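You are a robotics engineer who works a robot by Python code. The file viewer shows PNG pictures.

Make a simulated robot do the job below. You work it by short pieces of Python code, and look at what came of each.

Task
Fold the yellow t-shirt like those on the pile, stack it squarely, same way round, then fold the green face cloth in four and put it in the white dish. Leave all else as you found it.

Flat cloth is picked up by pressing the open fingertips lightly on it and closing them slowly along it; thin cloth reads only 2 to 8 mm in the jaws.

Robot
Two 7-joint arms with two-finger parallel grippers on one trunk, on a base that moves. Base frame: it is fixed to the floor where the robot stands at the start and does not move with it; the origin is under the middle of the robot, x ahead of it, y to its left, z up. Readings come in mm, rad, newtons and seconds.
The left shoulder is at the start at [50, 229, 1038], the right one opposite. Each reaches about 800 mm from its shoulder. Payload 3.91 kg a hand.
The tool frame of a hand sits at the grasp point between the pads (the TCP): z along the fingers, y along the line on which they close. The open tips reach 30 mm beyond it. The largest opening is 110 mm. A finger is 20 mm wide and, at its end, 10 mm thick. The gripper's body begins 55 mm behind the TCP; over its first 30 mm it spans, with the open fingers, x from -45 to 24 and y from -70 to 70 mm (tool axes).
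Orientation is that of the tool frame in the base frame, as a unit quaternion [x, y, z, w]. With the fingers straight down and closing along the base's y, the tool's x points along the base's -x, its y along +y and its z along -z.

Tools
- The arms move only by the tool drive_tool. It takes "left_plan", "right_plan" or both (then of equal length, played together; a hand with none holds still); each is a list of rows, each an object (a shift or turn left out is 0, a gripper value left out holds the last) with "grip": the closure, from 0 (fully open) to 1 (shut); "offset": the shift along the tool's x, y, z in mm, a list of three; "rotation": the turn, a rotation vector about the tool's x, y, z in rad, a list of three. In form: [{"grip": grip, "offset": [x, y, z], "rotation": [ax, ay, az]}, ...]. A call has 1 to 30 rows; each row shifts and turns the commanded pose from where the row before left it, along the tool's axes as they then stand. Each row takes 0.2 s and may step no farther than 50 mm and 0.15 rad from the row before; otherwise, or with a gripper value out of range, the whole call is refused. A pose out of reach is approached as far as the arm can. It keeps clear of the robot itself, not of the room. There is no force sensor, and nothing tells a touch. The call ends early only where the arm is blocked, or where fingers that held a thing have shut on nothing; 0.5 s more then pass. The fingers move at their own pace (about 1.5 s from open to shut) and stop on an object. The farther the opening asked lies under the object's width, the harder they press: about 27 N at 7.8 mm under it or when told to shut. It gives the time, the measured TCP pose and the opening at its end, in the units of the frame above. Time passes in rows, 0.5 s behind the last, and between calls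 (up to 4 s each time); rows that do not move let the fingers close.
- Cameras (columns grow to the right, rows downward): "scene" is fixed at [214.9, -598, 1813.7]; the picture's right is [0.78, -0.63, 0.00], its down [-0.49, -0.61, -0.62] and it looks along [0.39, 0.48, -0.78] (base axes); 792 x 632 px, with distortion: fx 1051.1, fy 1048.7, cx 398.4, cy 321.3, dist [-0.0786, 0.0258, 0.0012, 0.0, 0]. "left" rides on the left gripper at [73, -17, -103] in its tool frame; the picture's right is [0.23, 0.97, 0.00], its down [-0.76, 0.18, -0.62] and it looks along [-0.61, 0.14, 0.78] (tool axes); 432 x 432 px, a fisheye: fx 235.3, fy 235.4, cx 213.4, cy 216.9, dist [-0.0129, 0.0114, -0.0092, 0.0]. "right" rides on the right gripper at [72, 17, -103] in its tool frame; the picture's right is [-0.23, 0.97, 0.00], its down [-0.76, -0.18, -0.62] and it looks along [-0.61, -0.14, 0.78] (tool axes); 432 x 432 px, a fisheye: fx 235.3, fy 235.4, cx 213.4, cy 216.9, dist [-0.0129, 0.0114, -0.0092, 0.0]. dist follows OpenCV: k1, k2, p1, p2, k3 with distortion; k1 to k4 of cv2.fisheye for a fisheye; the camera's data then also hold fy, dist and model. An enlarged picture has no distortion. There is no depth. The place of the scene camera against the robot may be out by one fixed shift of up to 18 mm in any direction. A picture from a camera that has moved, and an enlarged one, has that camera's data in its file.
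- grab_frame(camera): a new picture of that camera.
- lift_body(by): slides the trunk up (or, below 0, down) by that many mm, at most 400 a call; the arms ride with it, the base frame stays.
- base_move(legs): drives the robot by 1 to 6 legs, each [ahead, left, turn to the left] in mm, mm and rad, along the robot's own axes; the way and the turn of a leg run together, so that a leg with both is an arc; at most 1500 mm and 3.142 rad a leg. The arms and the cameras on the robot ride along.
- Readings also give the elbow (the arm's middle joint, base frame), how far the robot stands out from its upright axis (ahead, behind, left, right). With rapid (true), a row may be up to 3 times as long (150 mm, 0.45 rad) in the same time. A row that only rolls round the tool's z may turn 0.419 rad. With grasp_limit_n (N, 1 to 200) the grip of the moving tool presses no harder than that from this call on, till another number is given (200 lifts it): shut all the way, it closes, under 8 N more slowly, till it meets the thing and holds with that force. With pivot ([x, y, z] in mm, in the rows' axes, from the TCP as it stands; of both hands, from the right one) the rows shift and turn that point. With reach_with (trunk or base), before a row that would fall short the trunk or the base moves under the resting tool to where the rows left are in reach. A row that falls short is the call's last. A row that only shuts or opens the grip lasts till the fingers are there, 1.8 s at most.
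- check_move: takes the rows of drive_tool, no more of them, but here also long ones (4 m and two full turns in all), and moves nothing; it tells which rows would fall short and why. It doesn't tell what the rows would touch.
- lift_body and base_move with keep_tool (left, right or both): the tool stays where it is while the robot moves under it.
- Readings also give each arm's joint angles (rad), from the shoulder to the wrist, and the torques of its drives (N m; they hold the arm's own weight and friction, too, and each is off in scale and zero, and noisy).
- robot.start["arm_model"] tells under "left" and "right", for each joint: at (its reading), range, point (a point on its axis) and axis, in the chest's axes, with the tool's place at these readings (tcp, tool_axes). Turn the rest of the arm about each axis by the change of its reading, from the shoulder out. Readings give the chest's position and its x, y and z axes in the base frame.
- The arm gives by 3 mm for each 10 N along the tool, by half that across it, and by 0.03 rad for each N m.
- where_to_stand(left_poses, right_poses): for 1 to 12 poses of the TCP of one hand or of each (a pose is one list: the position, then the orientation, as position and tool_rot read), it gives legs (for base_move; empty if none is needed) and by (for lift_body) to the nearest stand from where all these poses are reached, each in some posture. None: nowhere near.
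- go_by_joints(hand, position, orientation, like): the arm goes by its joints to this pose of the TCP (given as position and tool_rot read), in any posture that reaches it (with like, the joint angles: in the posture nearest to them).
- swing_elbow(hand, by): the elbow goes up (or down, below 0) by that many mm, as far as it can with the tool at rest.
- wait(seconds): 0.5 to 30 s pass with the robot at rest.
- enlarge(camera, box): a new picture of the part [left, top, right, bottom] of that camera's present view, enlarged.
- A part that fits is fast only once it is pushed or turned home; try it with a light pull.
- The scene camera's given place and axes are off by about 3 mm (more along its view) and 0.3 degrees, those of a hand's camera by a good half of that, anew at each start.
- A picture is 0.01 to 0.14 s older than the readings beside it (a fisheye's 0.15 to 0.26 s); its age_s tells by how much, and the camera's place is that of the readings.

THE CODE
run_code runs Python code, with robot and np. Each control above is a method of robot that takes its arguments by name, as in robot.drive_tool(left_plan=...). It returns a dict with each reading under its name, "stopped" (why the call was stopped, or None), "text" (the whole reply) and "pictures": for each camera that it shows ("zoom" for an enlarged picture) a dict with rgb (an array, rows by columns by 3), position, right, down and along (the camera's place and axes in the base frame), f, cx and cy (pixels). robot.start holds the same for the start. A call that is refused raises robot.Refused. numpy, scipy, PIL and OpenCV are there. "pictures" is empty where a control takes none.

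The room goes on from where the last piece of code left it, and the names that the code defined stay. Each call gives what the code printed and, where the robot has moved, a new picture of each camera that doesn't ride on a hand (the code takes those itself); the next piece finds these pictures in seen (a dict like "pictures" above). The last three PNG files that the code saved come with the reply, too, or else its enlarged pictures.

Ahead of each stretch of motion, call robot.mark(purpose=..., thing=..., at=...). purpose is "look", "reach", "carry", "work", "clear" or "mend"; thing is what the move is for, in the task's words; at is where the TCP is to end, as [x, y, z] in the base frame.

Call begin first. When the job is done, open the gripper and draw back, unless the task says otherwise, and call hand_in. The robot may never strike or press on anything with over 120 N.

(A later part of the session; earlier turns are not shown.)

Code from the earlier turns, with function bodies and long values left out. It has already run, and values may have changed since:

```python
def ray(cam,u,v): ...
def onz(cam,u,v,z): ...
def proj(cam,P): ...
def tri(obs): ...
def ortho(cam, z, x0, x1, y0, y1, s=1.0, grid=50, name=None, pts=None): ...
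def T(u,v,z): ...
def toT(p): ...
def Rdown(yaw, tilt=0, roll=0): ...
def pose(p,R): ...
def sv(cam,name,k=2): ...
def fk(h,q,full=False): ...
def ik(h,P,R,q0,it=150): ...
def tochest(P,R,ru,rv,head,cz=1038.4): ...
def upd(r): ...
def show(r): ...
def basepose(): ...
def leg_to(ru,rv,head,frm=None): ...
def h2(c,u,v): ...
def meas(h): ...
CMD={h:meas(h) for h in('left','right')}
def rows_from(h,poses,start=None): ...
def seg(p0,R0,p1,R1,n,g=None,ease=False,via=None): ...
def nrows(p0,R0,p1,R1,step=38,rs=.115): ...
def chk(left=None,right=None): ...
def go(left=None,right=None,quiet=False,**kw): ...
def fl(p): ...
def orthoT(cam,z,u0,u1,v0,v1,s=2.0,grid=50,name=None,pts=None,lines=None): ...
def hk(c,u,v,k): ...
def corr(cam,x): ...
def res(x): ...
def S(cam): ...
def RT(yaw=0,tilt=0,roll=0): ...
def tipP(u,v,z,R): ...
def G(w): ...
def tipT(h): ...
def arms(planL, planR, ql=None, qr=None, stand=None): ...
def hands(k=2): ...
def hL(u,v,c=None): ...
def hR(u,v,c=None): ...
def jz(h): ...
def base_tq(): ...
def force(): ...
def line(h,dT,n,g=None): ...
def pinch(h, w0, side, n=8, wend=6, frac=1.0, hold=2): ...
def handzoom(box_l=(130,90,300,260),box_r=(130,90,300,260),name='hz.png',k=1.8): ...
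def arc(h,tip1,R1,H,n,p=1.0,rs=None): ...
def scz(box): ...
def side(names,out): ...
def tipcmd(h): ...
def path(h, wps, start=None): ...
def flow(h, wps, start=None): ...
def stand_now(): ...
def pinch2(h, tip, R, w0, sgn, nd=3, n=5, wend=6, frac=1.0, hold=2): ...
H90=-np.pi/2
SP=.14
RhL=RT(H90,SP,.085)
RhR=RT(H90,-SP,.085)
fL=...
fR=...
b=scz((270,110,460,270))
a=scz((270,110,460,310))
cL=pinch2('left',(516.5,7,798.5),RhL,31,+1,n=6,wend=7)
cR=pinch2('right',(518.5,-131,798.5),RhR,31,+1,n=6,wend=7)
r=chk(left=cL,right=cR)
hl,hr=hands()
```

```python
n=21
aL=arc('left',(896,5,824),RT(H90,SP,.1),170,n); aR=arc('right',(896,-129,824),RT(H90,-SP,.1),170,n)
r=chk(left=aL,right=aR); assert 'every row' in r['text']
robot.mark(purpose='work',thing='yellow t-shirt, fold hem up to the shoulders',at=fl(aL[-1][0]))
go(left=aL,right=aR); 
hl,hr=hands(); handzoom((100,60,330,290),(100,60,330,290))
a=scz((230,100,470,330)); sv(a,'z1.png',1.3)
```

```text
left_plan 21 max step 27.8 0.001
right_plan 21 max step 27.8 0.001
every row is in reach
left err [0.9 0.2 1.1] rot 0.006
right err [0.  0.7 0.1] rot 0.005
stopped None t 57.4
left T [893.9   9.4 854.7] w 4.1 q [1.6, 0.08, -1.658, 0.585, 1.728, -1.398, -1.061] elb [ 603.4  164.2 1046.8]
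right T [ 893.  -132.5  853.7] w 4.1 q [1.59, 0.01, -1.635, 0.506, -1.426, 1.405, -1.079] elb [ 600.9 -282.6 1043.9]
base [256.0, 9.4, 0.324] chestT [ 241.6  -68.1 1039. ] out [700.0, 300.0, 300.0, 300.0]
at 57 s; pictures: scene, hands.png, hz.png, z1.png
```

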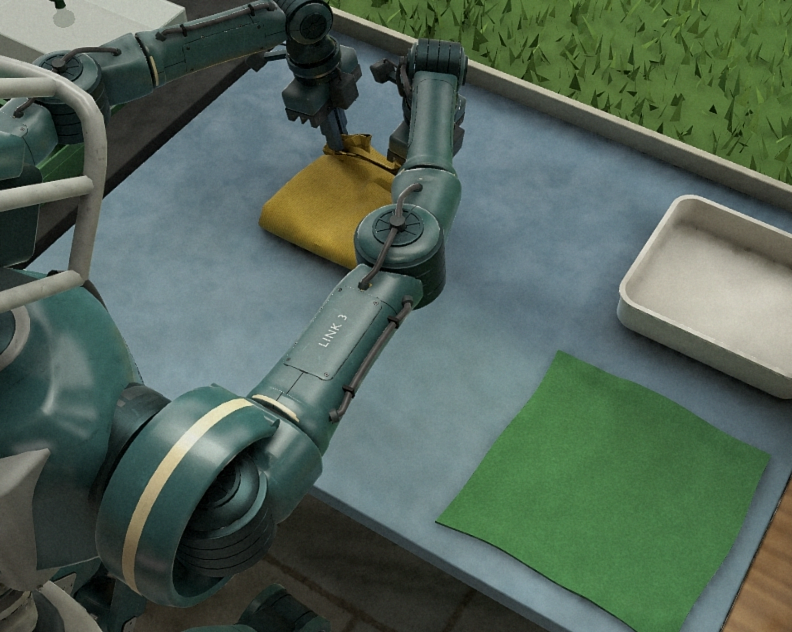

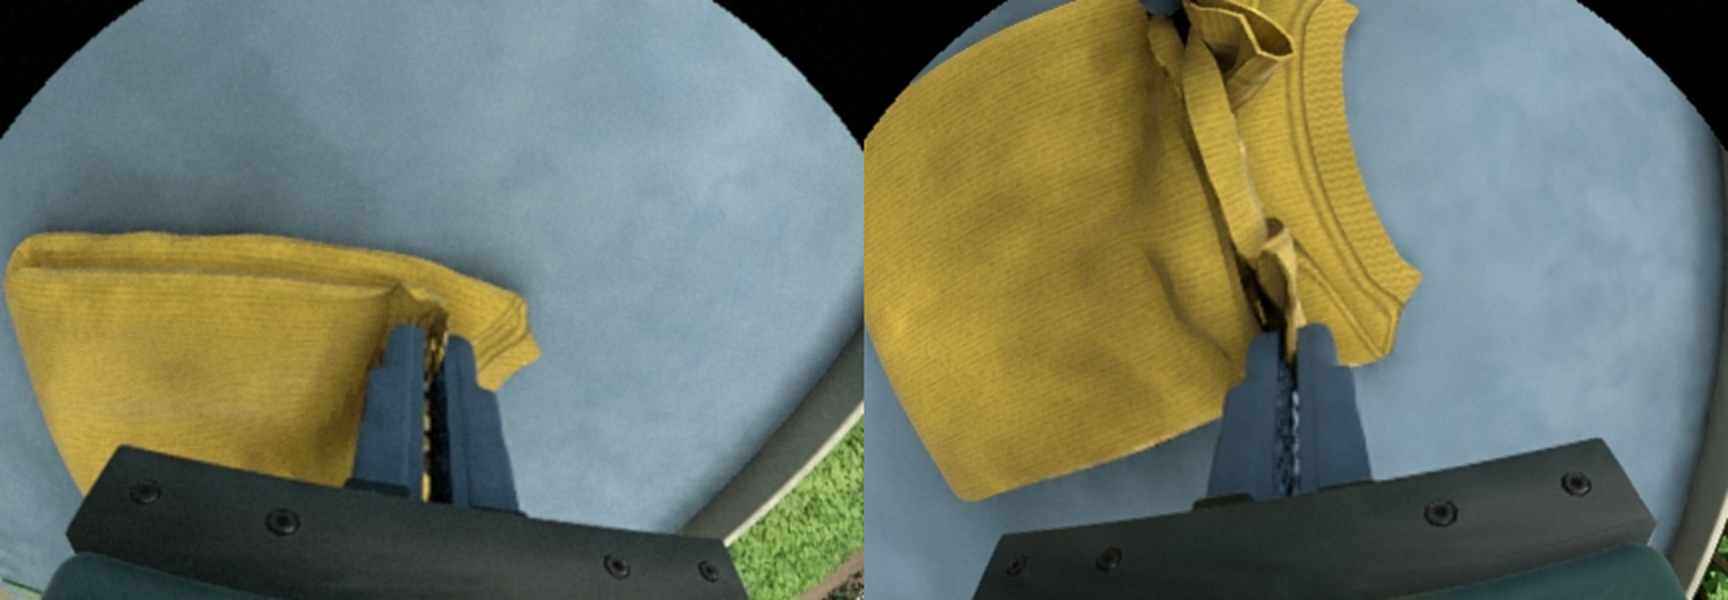

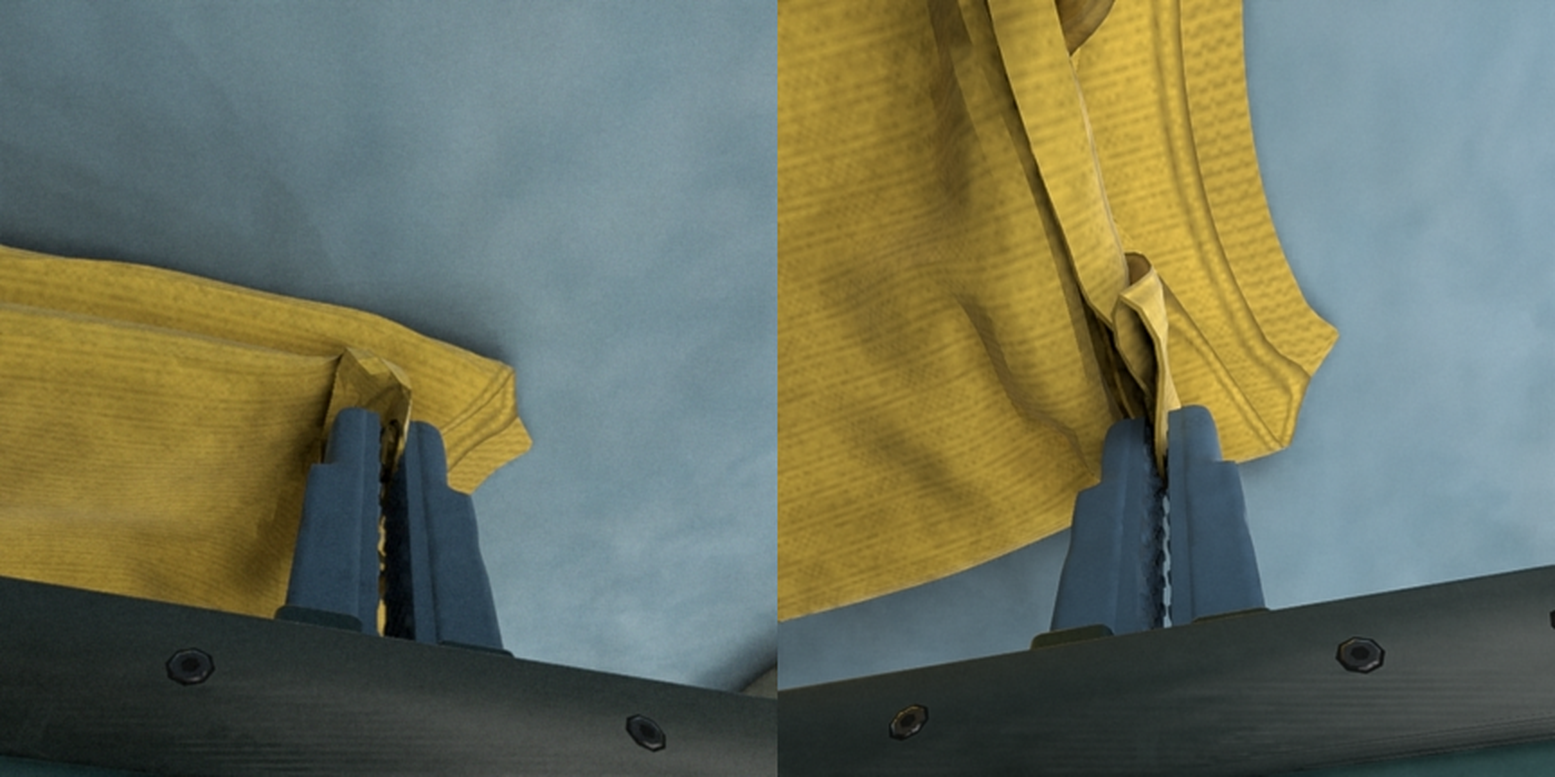

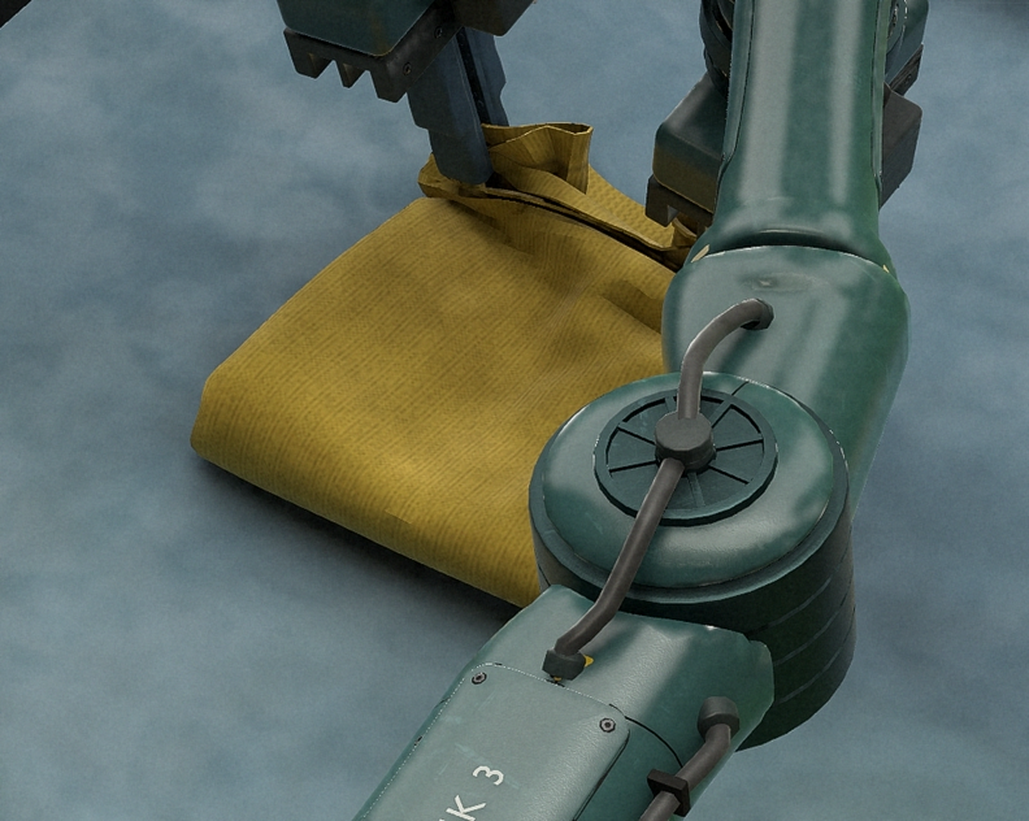

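```python
orthoT(hl,812,690,980,-180,60,s=2.5,grid=20,name='a.png'); orthoT(hr,812,690,980,-180,60,s=2.5,grid=20,name='b.png'); orthoT(a,812,690,980,-180,60,s=2.5,grid=20,name='c.png'); side(['a.png','b.png','c.png'],'o1.png')
print(toT(hl['position']),toT(hr['position']))
for nm,obs in [('collarL',[hL(541,353),hR(1359,8)])]:
    p,e=tri(obs); print(nm,toT(p),e)
```

```text
[867.8  95.1 945.4] [898.8 -76.1 967.7]
collarL [953.6  -8.8 788.7] [1.3, 1.3]
at 57 s; pictures: o1.png
```

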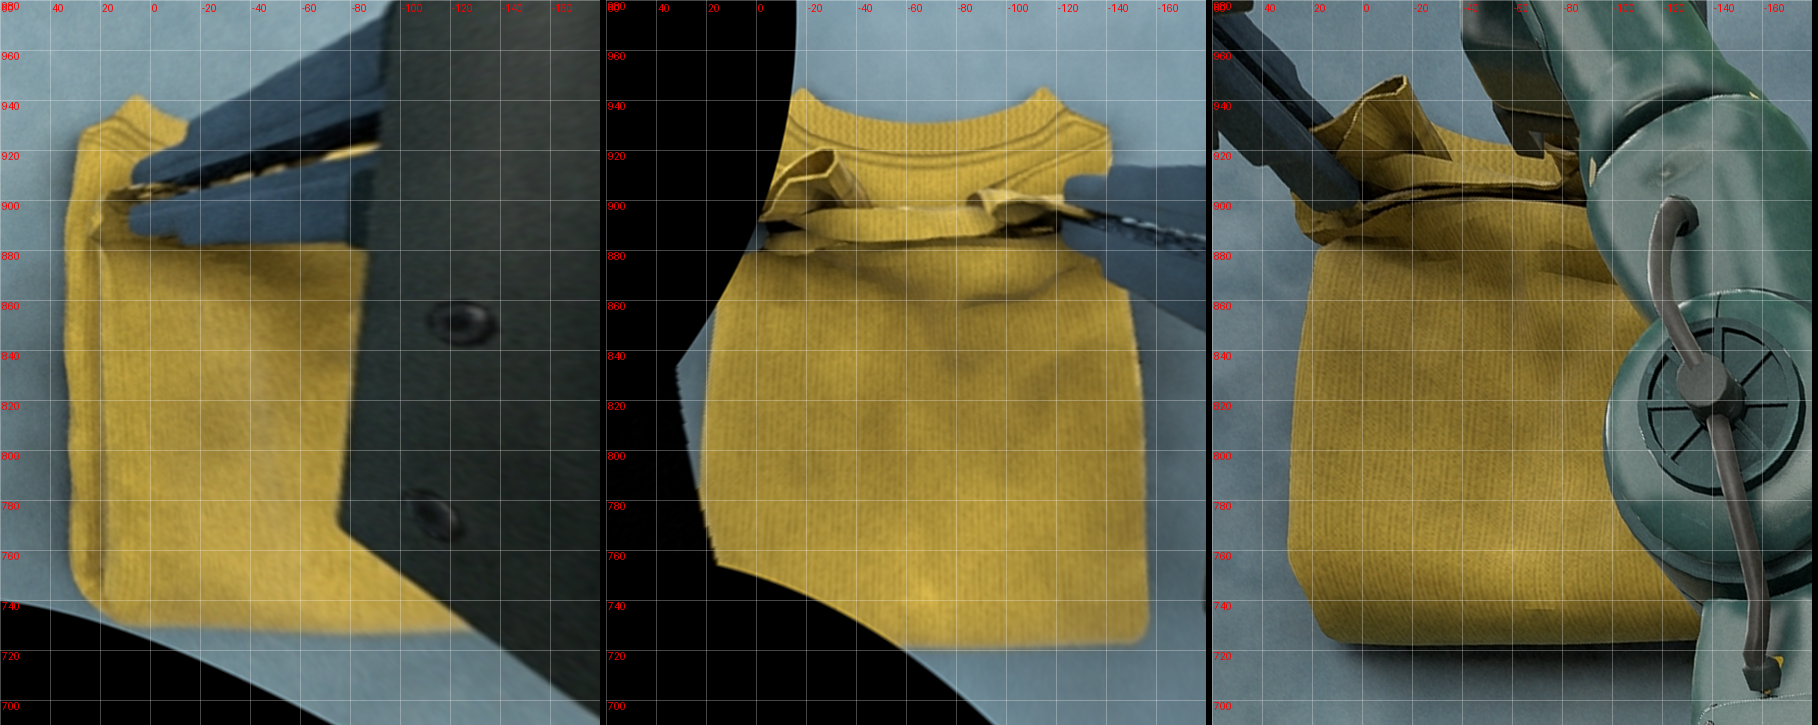

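```python
oL=path('left',[((898,5,828),RT(H90,SP,.12),(4,18),2),((896,5,850),RT(H90,SP,.12),30,2)])
oR=path('right',[((898,-129,828),RT(H90,-SP,.12),(4,18),2),((896,-129,850),RT(H90,-SP,.12),30,2)])
r=chk(left=oL,right=oR); assert 'every row' in r['text']
robot.mark(purpose='clear',thing='yellow t-shirt',at=fl(oL[-1][0]))
go(left=oL,right=oR,quiet=True)
hl,hr=hands(); handzoom((100,40,330,270),(100,20,330,250))
a=scz((230,100,470,330)); sv(a,'z1.png',1.3)
```

```text
left_plan 4 max step 11.0 0.01
right_plan 4 max step 11.0 0.01
every row is in reach
left err [1.2 0.6 1.2] rot 0.003
right err [ 0.3  0.  -0.2] rot 0.003
at 59 s; pictures: scene, hands.png, hz.png, z1.png
```

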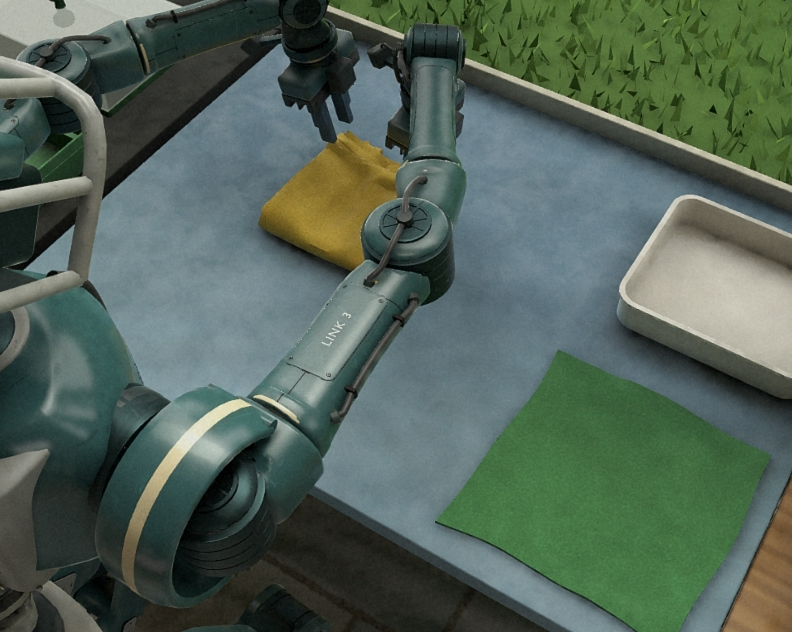

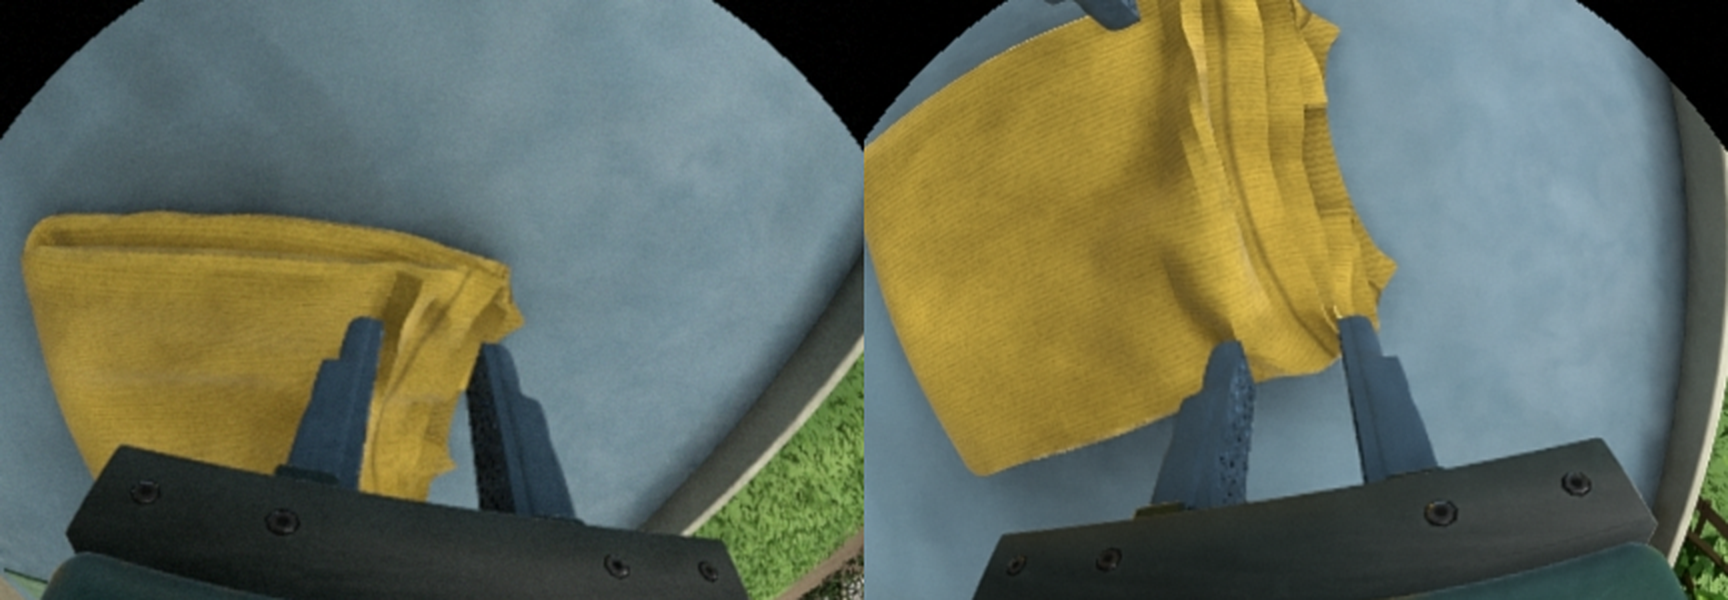

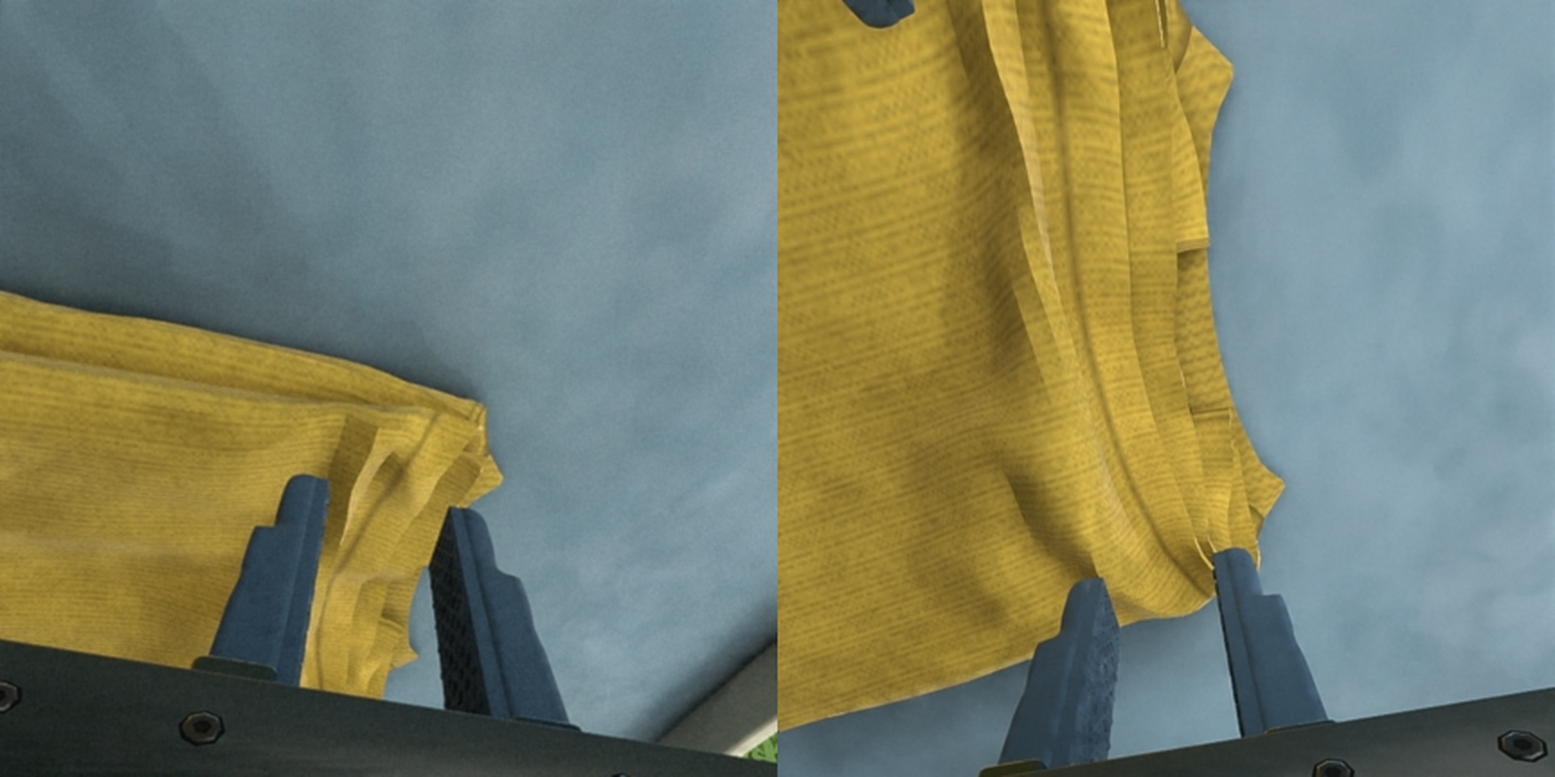

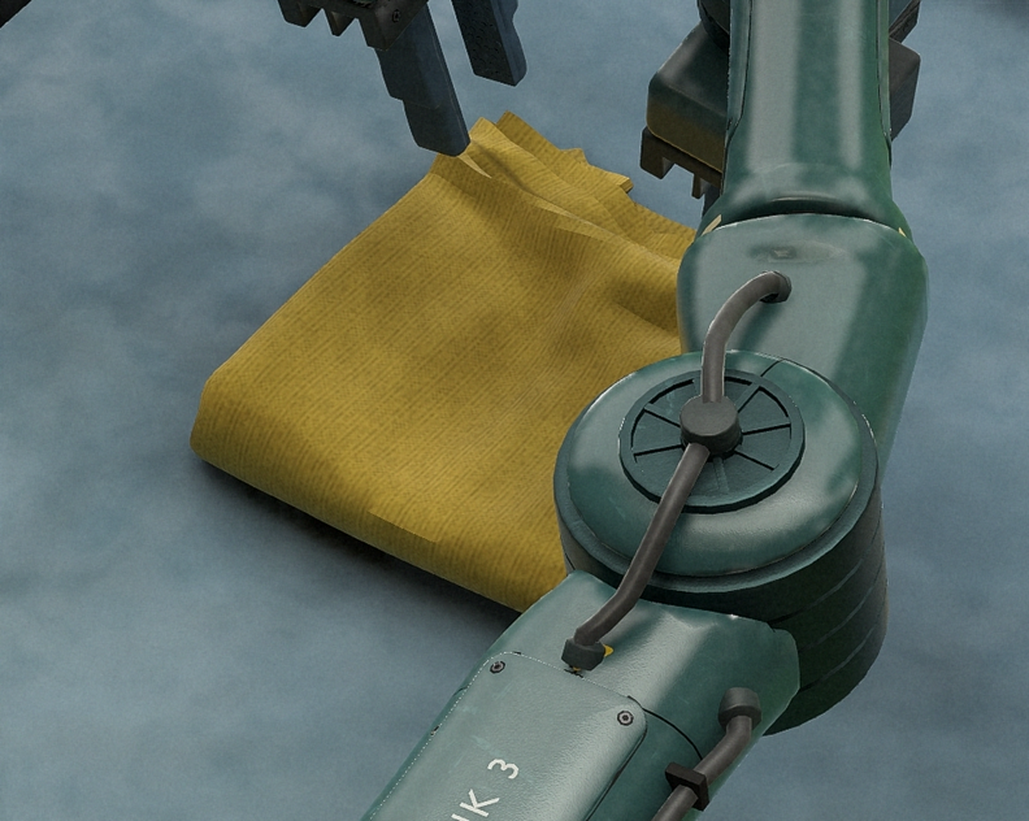

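```python
fL=flow('left',[(4,(865,-10,880),RT(-1.15,.1,.07),110),(10,(828,-60,865),RT(-.35,.02,.02),110),(13,(825,-64,832),RT(),110)])
fR=flow('right',[(4,(870,-235,890),RT(-1.15,-.08,.07),44),(10,(790,-345,905),RT(-.35,0,.02),44),(13,(775,-350,905),RT(),44)])
r=chk(left=fL,right=fR); assert 'every row' in r['text']; print(arms(fL,fR)[0])
robot.mark(purpose='reach',thing='yellow t-shirt, folded packet',at=fl(fL[-1][0]))
go(left=fL,right=fR); base_tq()
hl,hr=hands()
a=scz((220,100,480,330)); sv(a,'z1.png',1.3)
orthoT(hl,815,690,980,-180,60,s=2.5,grid=20,name='a.png'); orthoT(a,812,690,980,-180,60,s=2.5,grid=20,name='c.png'); side(['a.png','c.png'],'o1.png')
```

```text
left_plan 13 max step 14.3 0.134
right_plan 13 max step 32.0 0.135
every row is in reach
[(182, 0, 0), (204, 0, 0), (223, 0, 0), (239, 0, 0), (253, 0, 0), (264, 0, 0), (274, 0, 0), (281, 0, 0), (286, 0, 0), (287, 0, 0), (288, 0, 0), (289, 0, 0), (290, 0, 0)]
left err [ 1.  -0.2  0.3] rot 0.008
right err [0.1 0.3 0. ] rot 0.005
stopped None t 61.7
left T [826.  -64.2 862.3] w 109.9 q [1.669, -0.016, -1.747, 0.785, 1.763, -1.52, 0.798] elb [ 601.8  134.1 1064.9]
right T [ 775.1 -349.7  935. ] w 44.0 q [1.773, 0.778, -1.613, 1.379, -1.442, 1.698, -2.543] elb [ 519.5 -502.  1085.1]
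base [256.0, 9.4, 0.324] chestT [ 241.7  -67.9 1038.1] out [630.0, 300.0, 300.0, 500.0]
at 62 s; pictures: scene, hands.png, z1.png, o1.png
```

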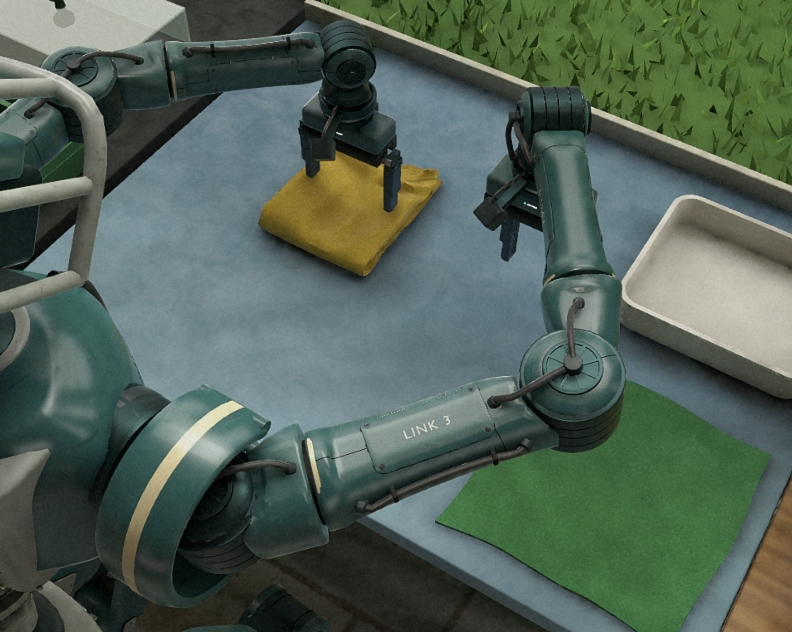

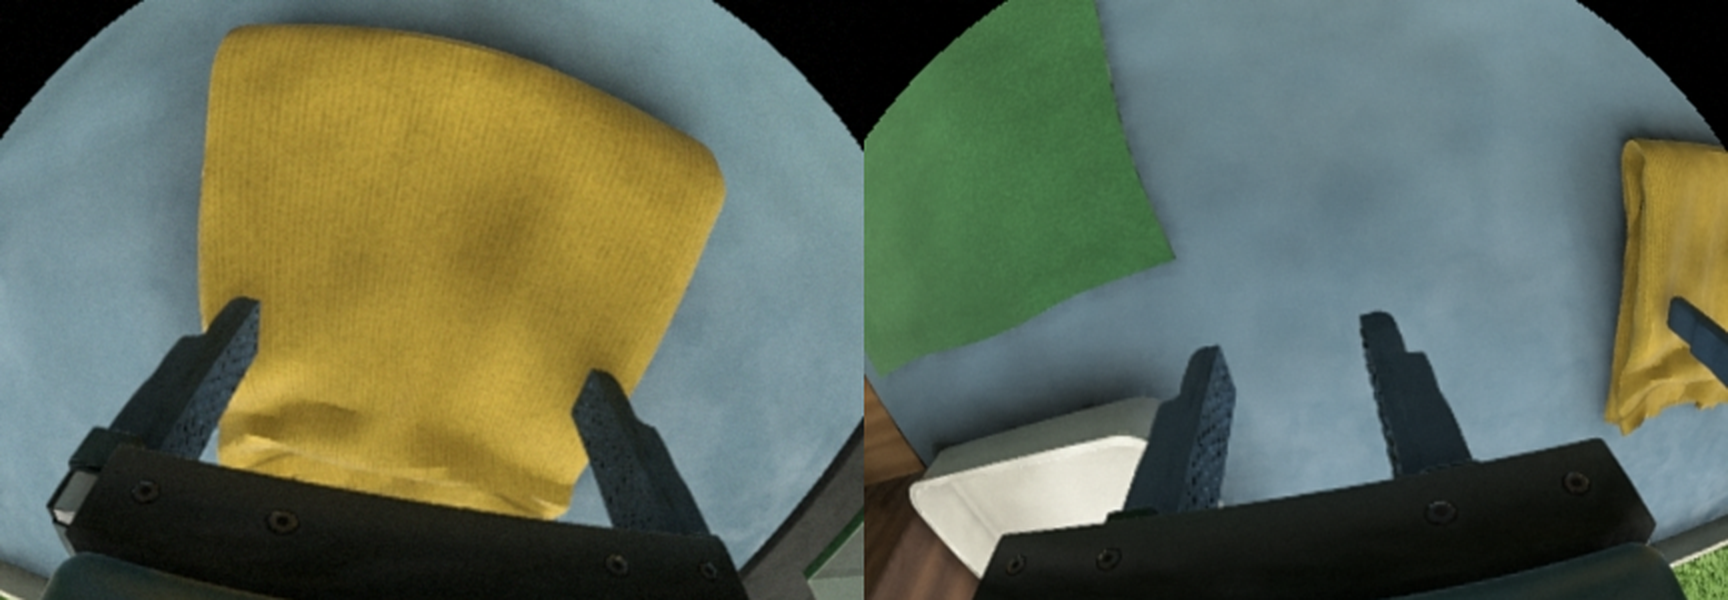

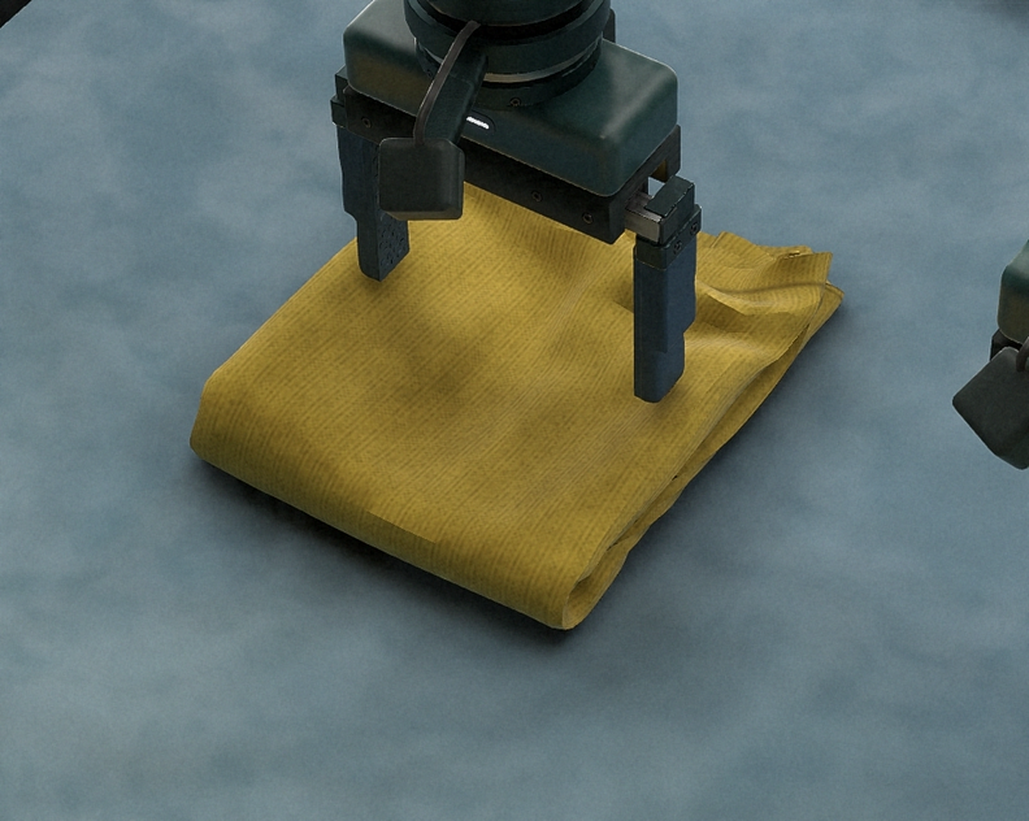

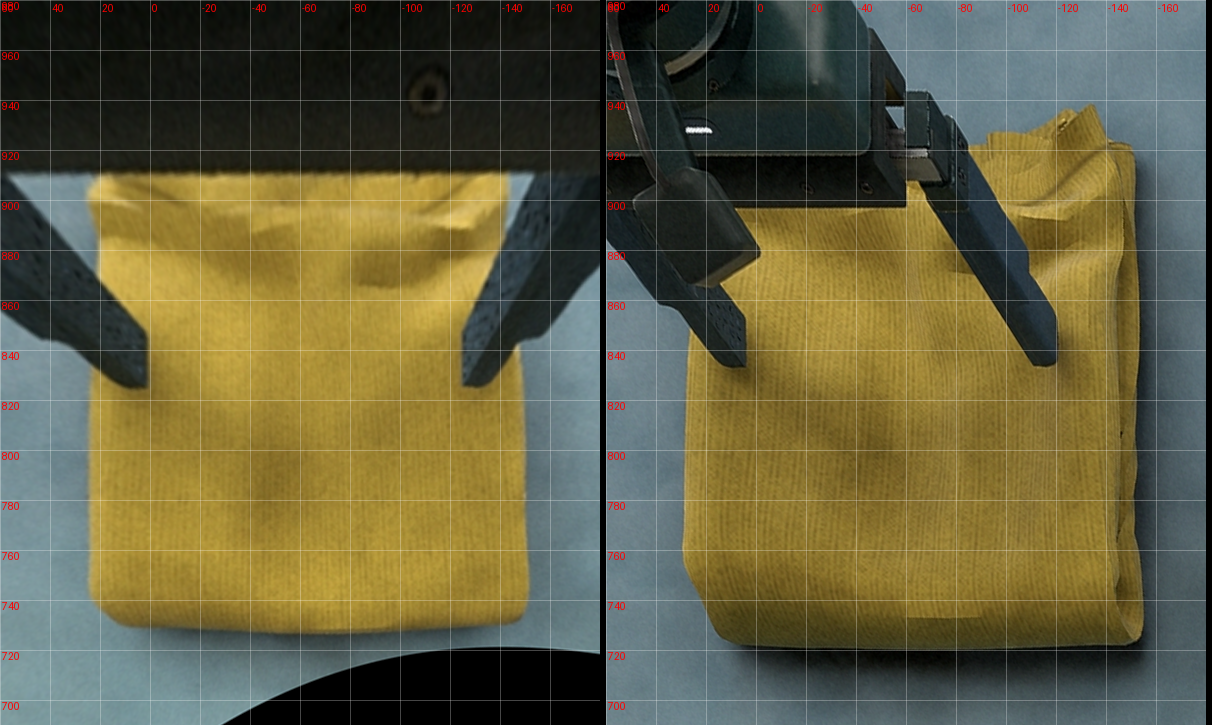

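```python
robot.mark(purpose='work',thing='yellow t-shirt, turn the packet on the table',at=fl(tipP(700,0,806,RT(H90))))
go(left=path('left',[((825,-63,812),RT(),None,2),((825,-63,805),RT(),None,2)]),quiet=True); force()
a=scz((220,100,480,330)); sv(a,'z1.png',1.3)
```

```text
left err [ 0.8 -0.1  2.5] rot 0.005
push N {'left': 4.4, 'right': 0.3} tips [825.8 -63.  807.5] [ 774.8 -349.5  905. ] w 109.9 44.0
at 63 s; pictures: scene, z1.png
```

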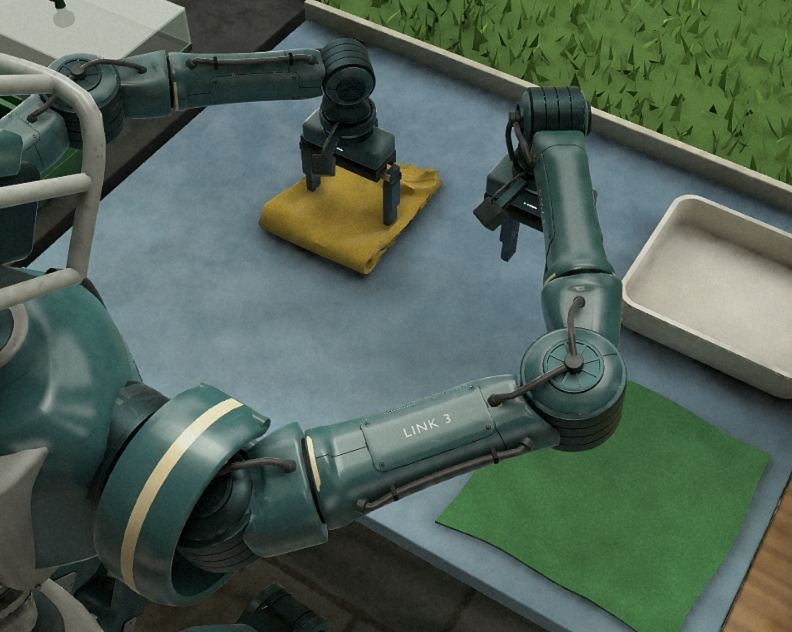

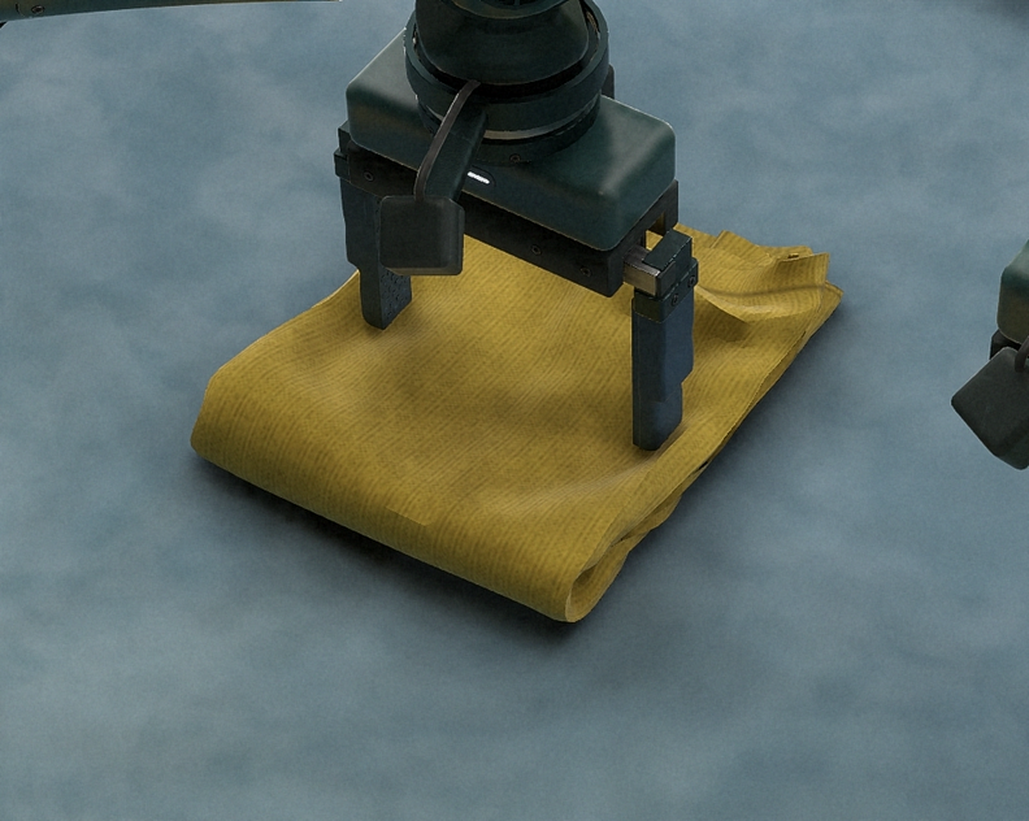

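```python
spin=path('left',[((700,0,805),RT(H90),None,16)])
go(left=spin[:5],quiet=True); force()
a=scz((180,110,480,370)); sv(a,'z1.png',1.3)
```

```text
left err [ 2.  -0.1  2.8] rot 0.009
push N {'left': 5.2, 'right': 0.8} tips [788.1 -43.5 807.8] [ 775.  -349.4  905.1] w 109.9 44.0
at 65 s; pictures: scene, z1.png
```

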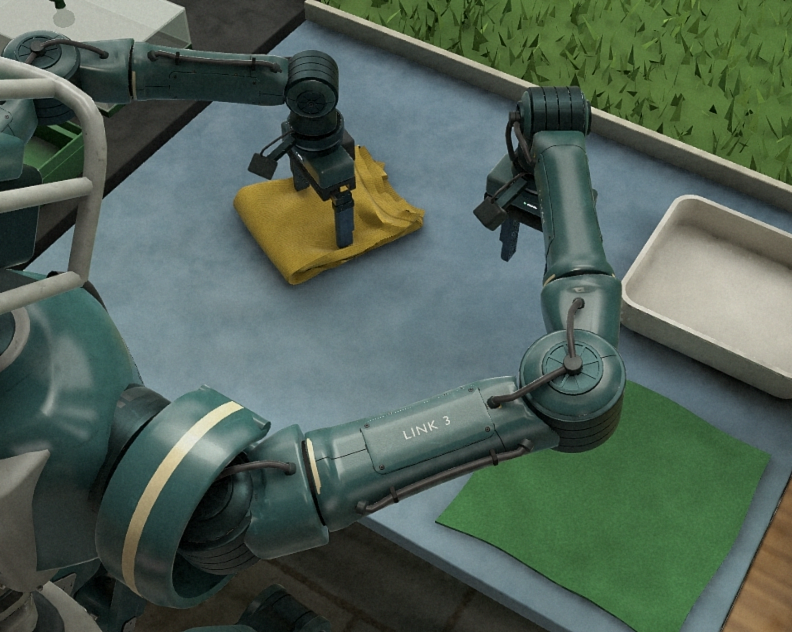

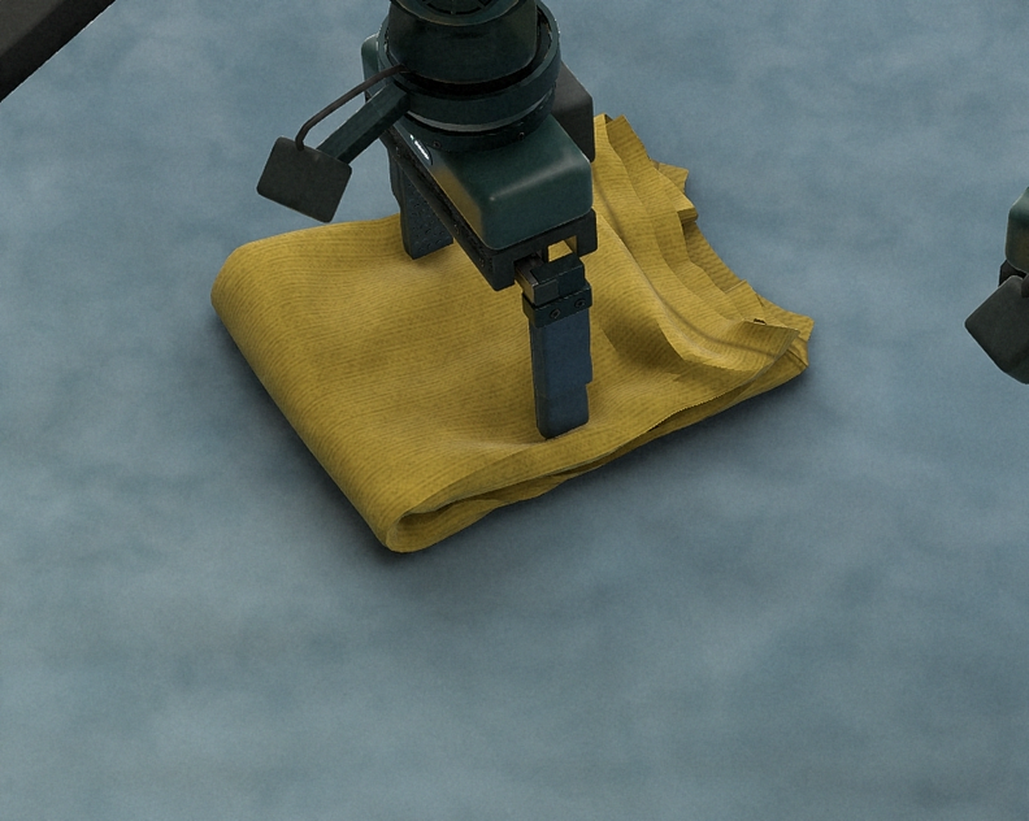

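```python
spin=path('left',[((700,-64,805),RT(-1.62),None,8),((700,-64,805),RT(-np.pi),None,9)])
r=chk(left=spin); assert 'every row' in r['text']
robot.mark(purpose='work',thing='yellow t-shirt, turn the packet on the table',at=fl(spin[-1][0]))
pl_=rows_from('left',spin)
for row in pl_[8:]:
    row['offset']=[0.,0.,0.]; row['rotation']=[0.,0.,row['rotation'][2]]
r=upd(robot.drive_tool(left_plan=pl_)); CMD['left']=spin[-1][:2]; show(r); force()
a=scz((150,130,450,390)); sv(a,'z1.png',1.3)
hl,hr=hands()
orthoT(hl,808,550,850,-180,60,s=2.5,grid=20,name='a.png'); orthoT(a,806,550,850,-180,60,s=2.5,grid=20,name='c.png'); side(['a.png','c.png'],'o1.png')
```

```text
left_plan 17 max step 11.0 0.169
every row is in reach
stopped None t 70.1
left T [701.5 -64.7 837.7] w 109.9 q [1.649, 0.248, -1.703, 1.536, 1.649, -1.461, -1.847] elb [ 597.6  215.5 1059.1]
right T [ 774.9 -349.6  935.3] w 44.0 q [1.775, 0.777, -1.613, 1.377, -1.442, 1.7, -2.539] elb [ 519.3 -502.1 1083.8]
base [256.0, 9.4, 0.324] chestT [ 241.6  -67.8 1037.6] out [580.0, 300.0, 340.0, 500.0]
push N {'left': 10.4, 'right': -0.0} tips [701.5 -64.7 807.7] [ 774.8 -349.5  905.3] w 109.9 44.0
at 70 s; pictures: scene, z1.png, hands.png, o1.png
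```

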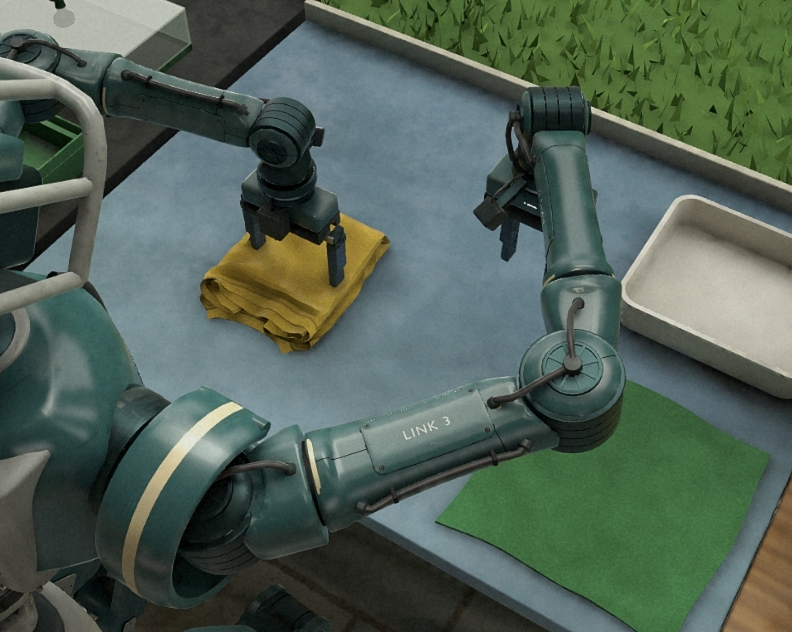

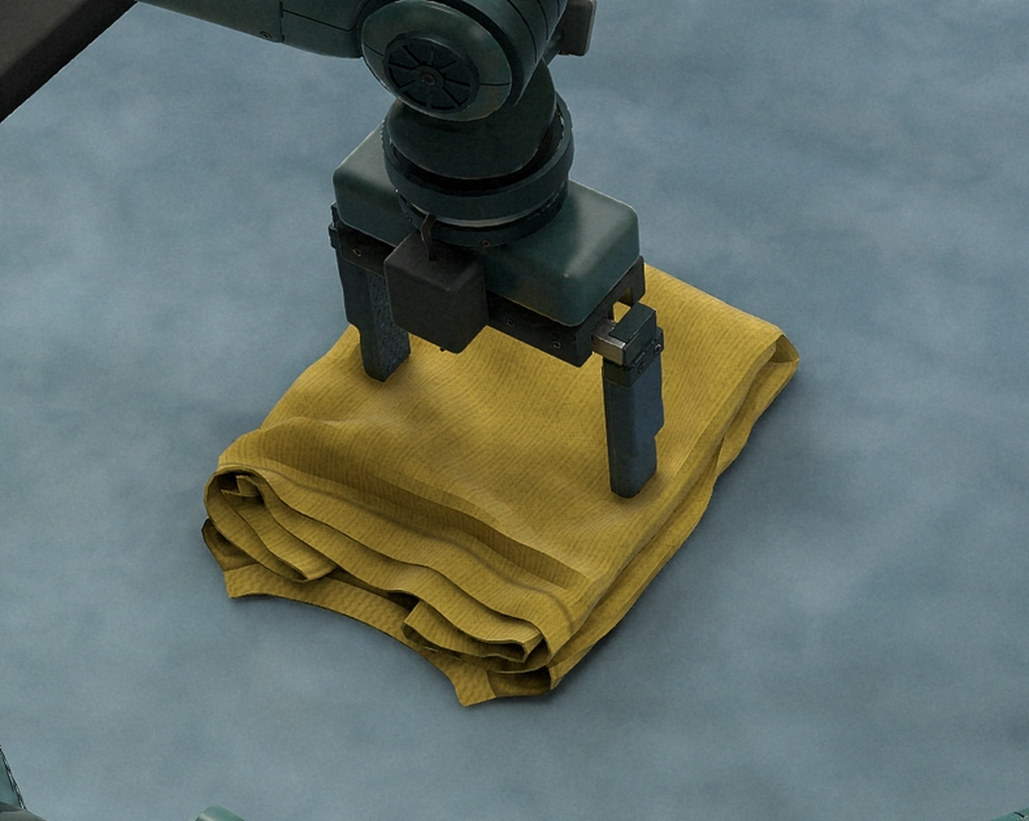

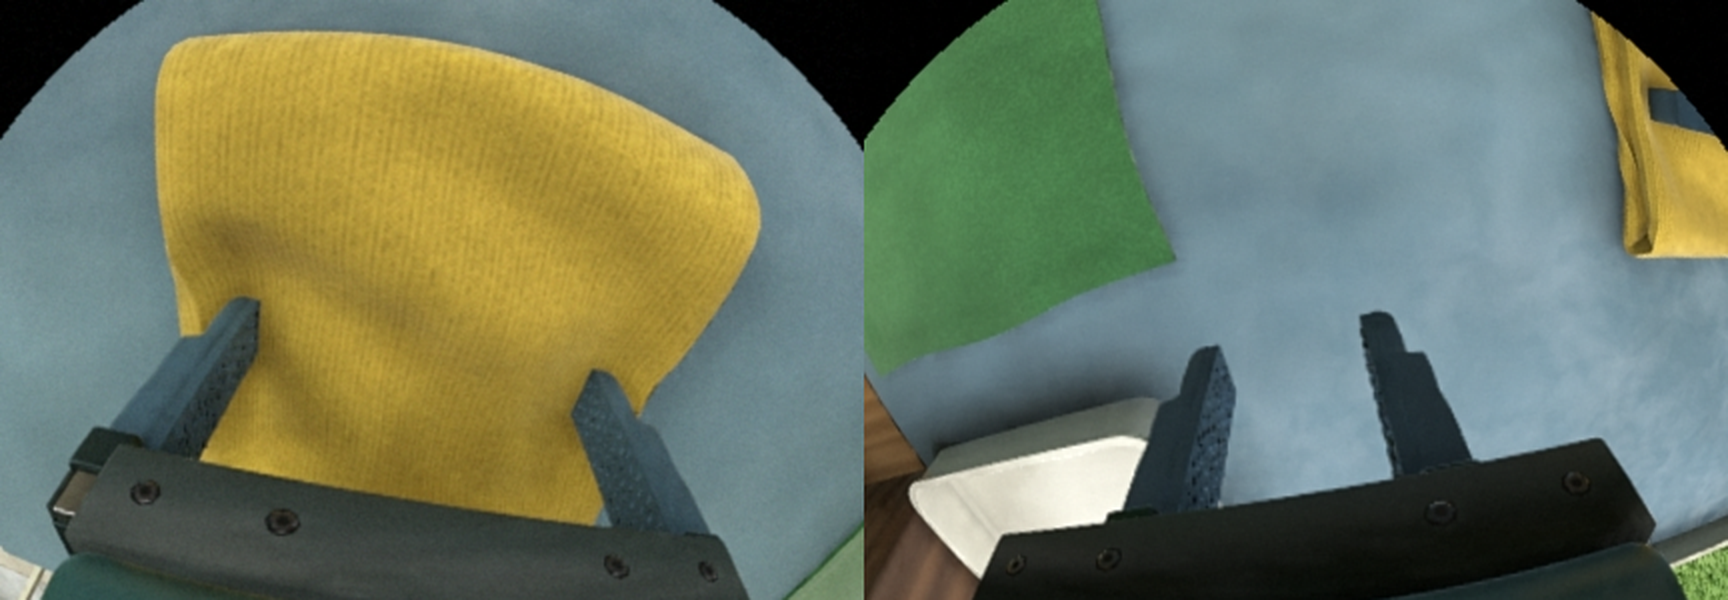

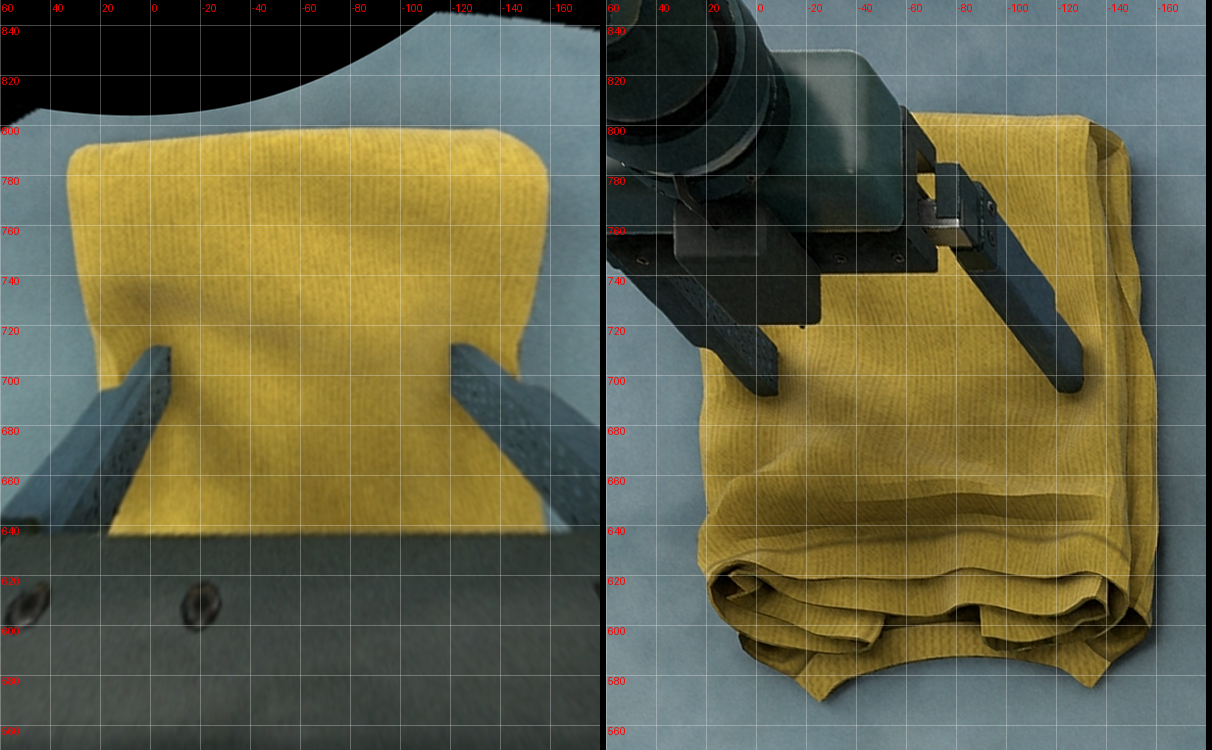

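```python
Y3=np.radians(3)
RcL=RT(H90+Y3,SP,.12); RcR=RT(H90+Y3,-SP,.12)
fL=flow('left',[(2,(700,-63,838),RT(-np.pi+.05),110),(9,(650,20,885),RT(-2.2,.06,.06),47),(14,(605,2,862),RcL,47),(16,(601,-4,836),RcL,47)])
fR=flow('right',[(2,(765,-342,905),RT(-.2),47),(9,(660,-225,895),RT(-1.1,-.08,.08),47),(14,(606,-148,862),RcR,47),(16,(603,-141,836),RcR,47)])
r=chk(left=fL,right=fR); assert 'every row' in r['text']; print(arms(fL,fR)[0])
robot.mark(purpose='reach',thing='yellow t-shirt, shoulder corners of the packet',at=fl(fL[-1][0]))
go(left=fL,right=fR); base_tq()
hl,hr=hands(); zl_,zr_=handzoom((100,40,330,270),(100,20,330,250))
orthoT(hl,805,550,700,-110,50,s=4,grid=10,name='a.png'); orthoT(hr,805,550,700,-180,10,s=4,grid=10,name='c.png'); side(['a.png','c.png'],'o1.png')
print(toT(hl['position']),toT(hr['position']))
```

```text
left_plan 16 max step 21.2 0.139
right_plan 16 max step 26.9 0.13
every row is in reach
[(292, 0, 0), (286, 0, 0), (284, 0, 0), (283, 0, 0), (283, 0, 0), (282, 0, 0), (279, 0, 0), (273, 0, 0), (261, 0, 0), (244, 0, 0), (224, 0, 0), (203, 0, 0), (185, 0, 0), (173, 0, 0), (165, 0, 0), (160, 0, 0)]
left err [ 0.2 -0.7  0.3] rot 0.004
right err [-0.1  0.   0.6] rot 0.005
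stopped None t 74.1
left T [ 5.974e+02 -7.000e-01  8.658e+02] w 47.4 q [1.791, 0.616, -1.745, 2.204, 1.555, -1.295, 0.087] elb [ 553.4  321.5 1092.9]
right T [ 599.5 -145.3  866.1] w 47.0 q [1.749, 0.648, -1.705, 2.192, -1.576, 1.318, -0.077] elb [ 545.  -469.4 1082. ]
base [256.0, 9.4, 0.324] chestT [ 241.7  -68.  1038.8] out [410.0, 300.0, 450.0, 460.0]
[564.7  83.8 955.2] [599.9 -88.5 979.7]
at 74 s; pictures: scene, hands.png, hz.png, o1.png
```

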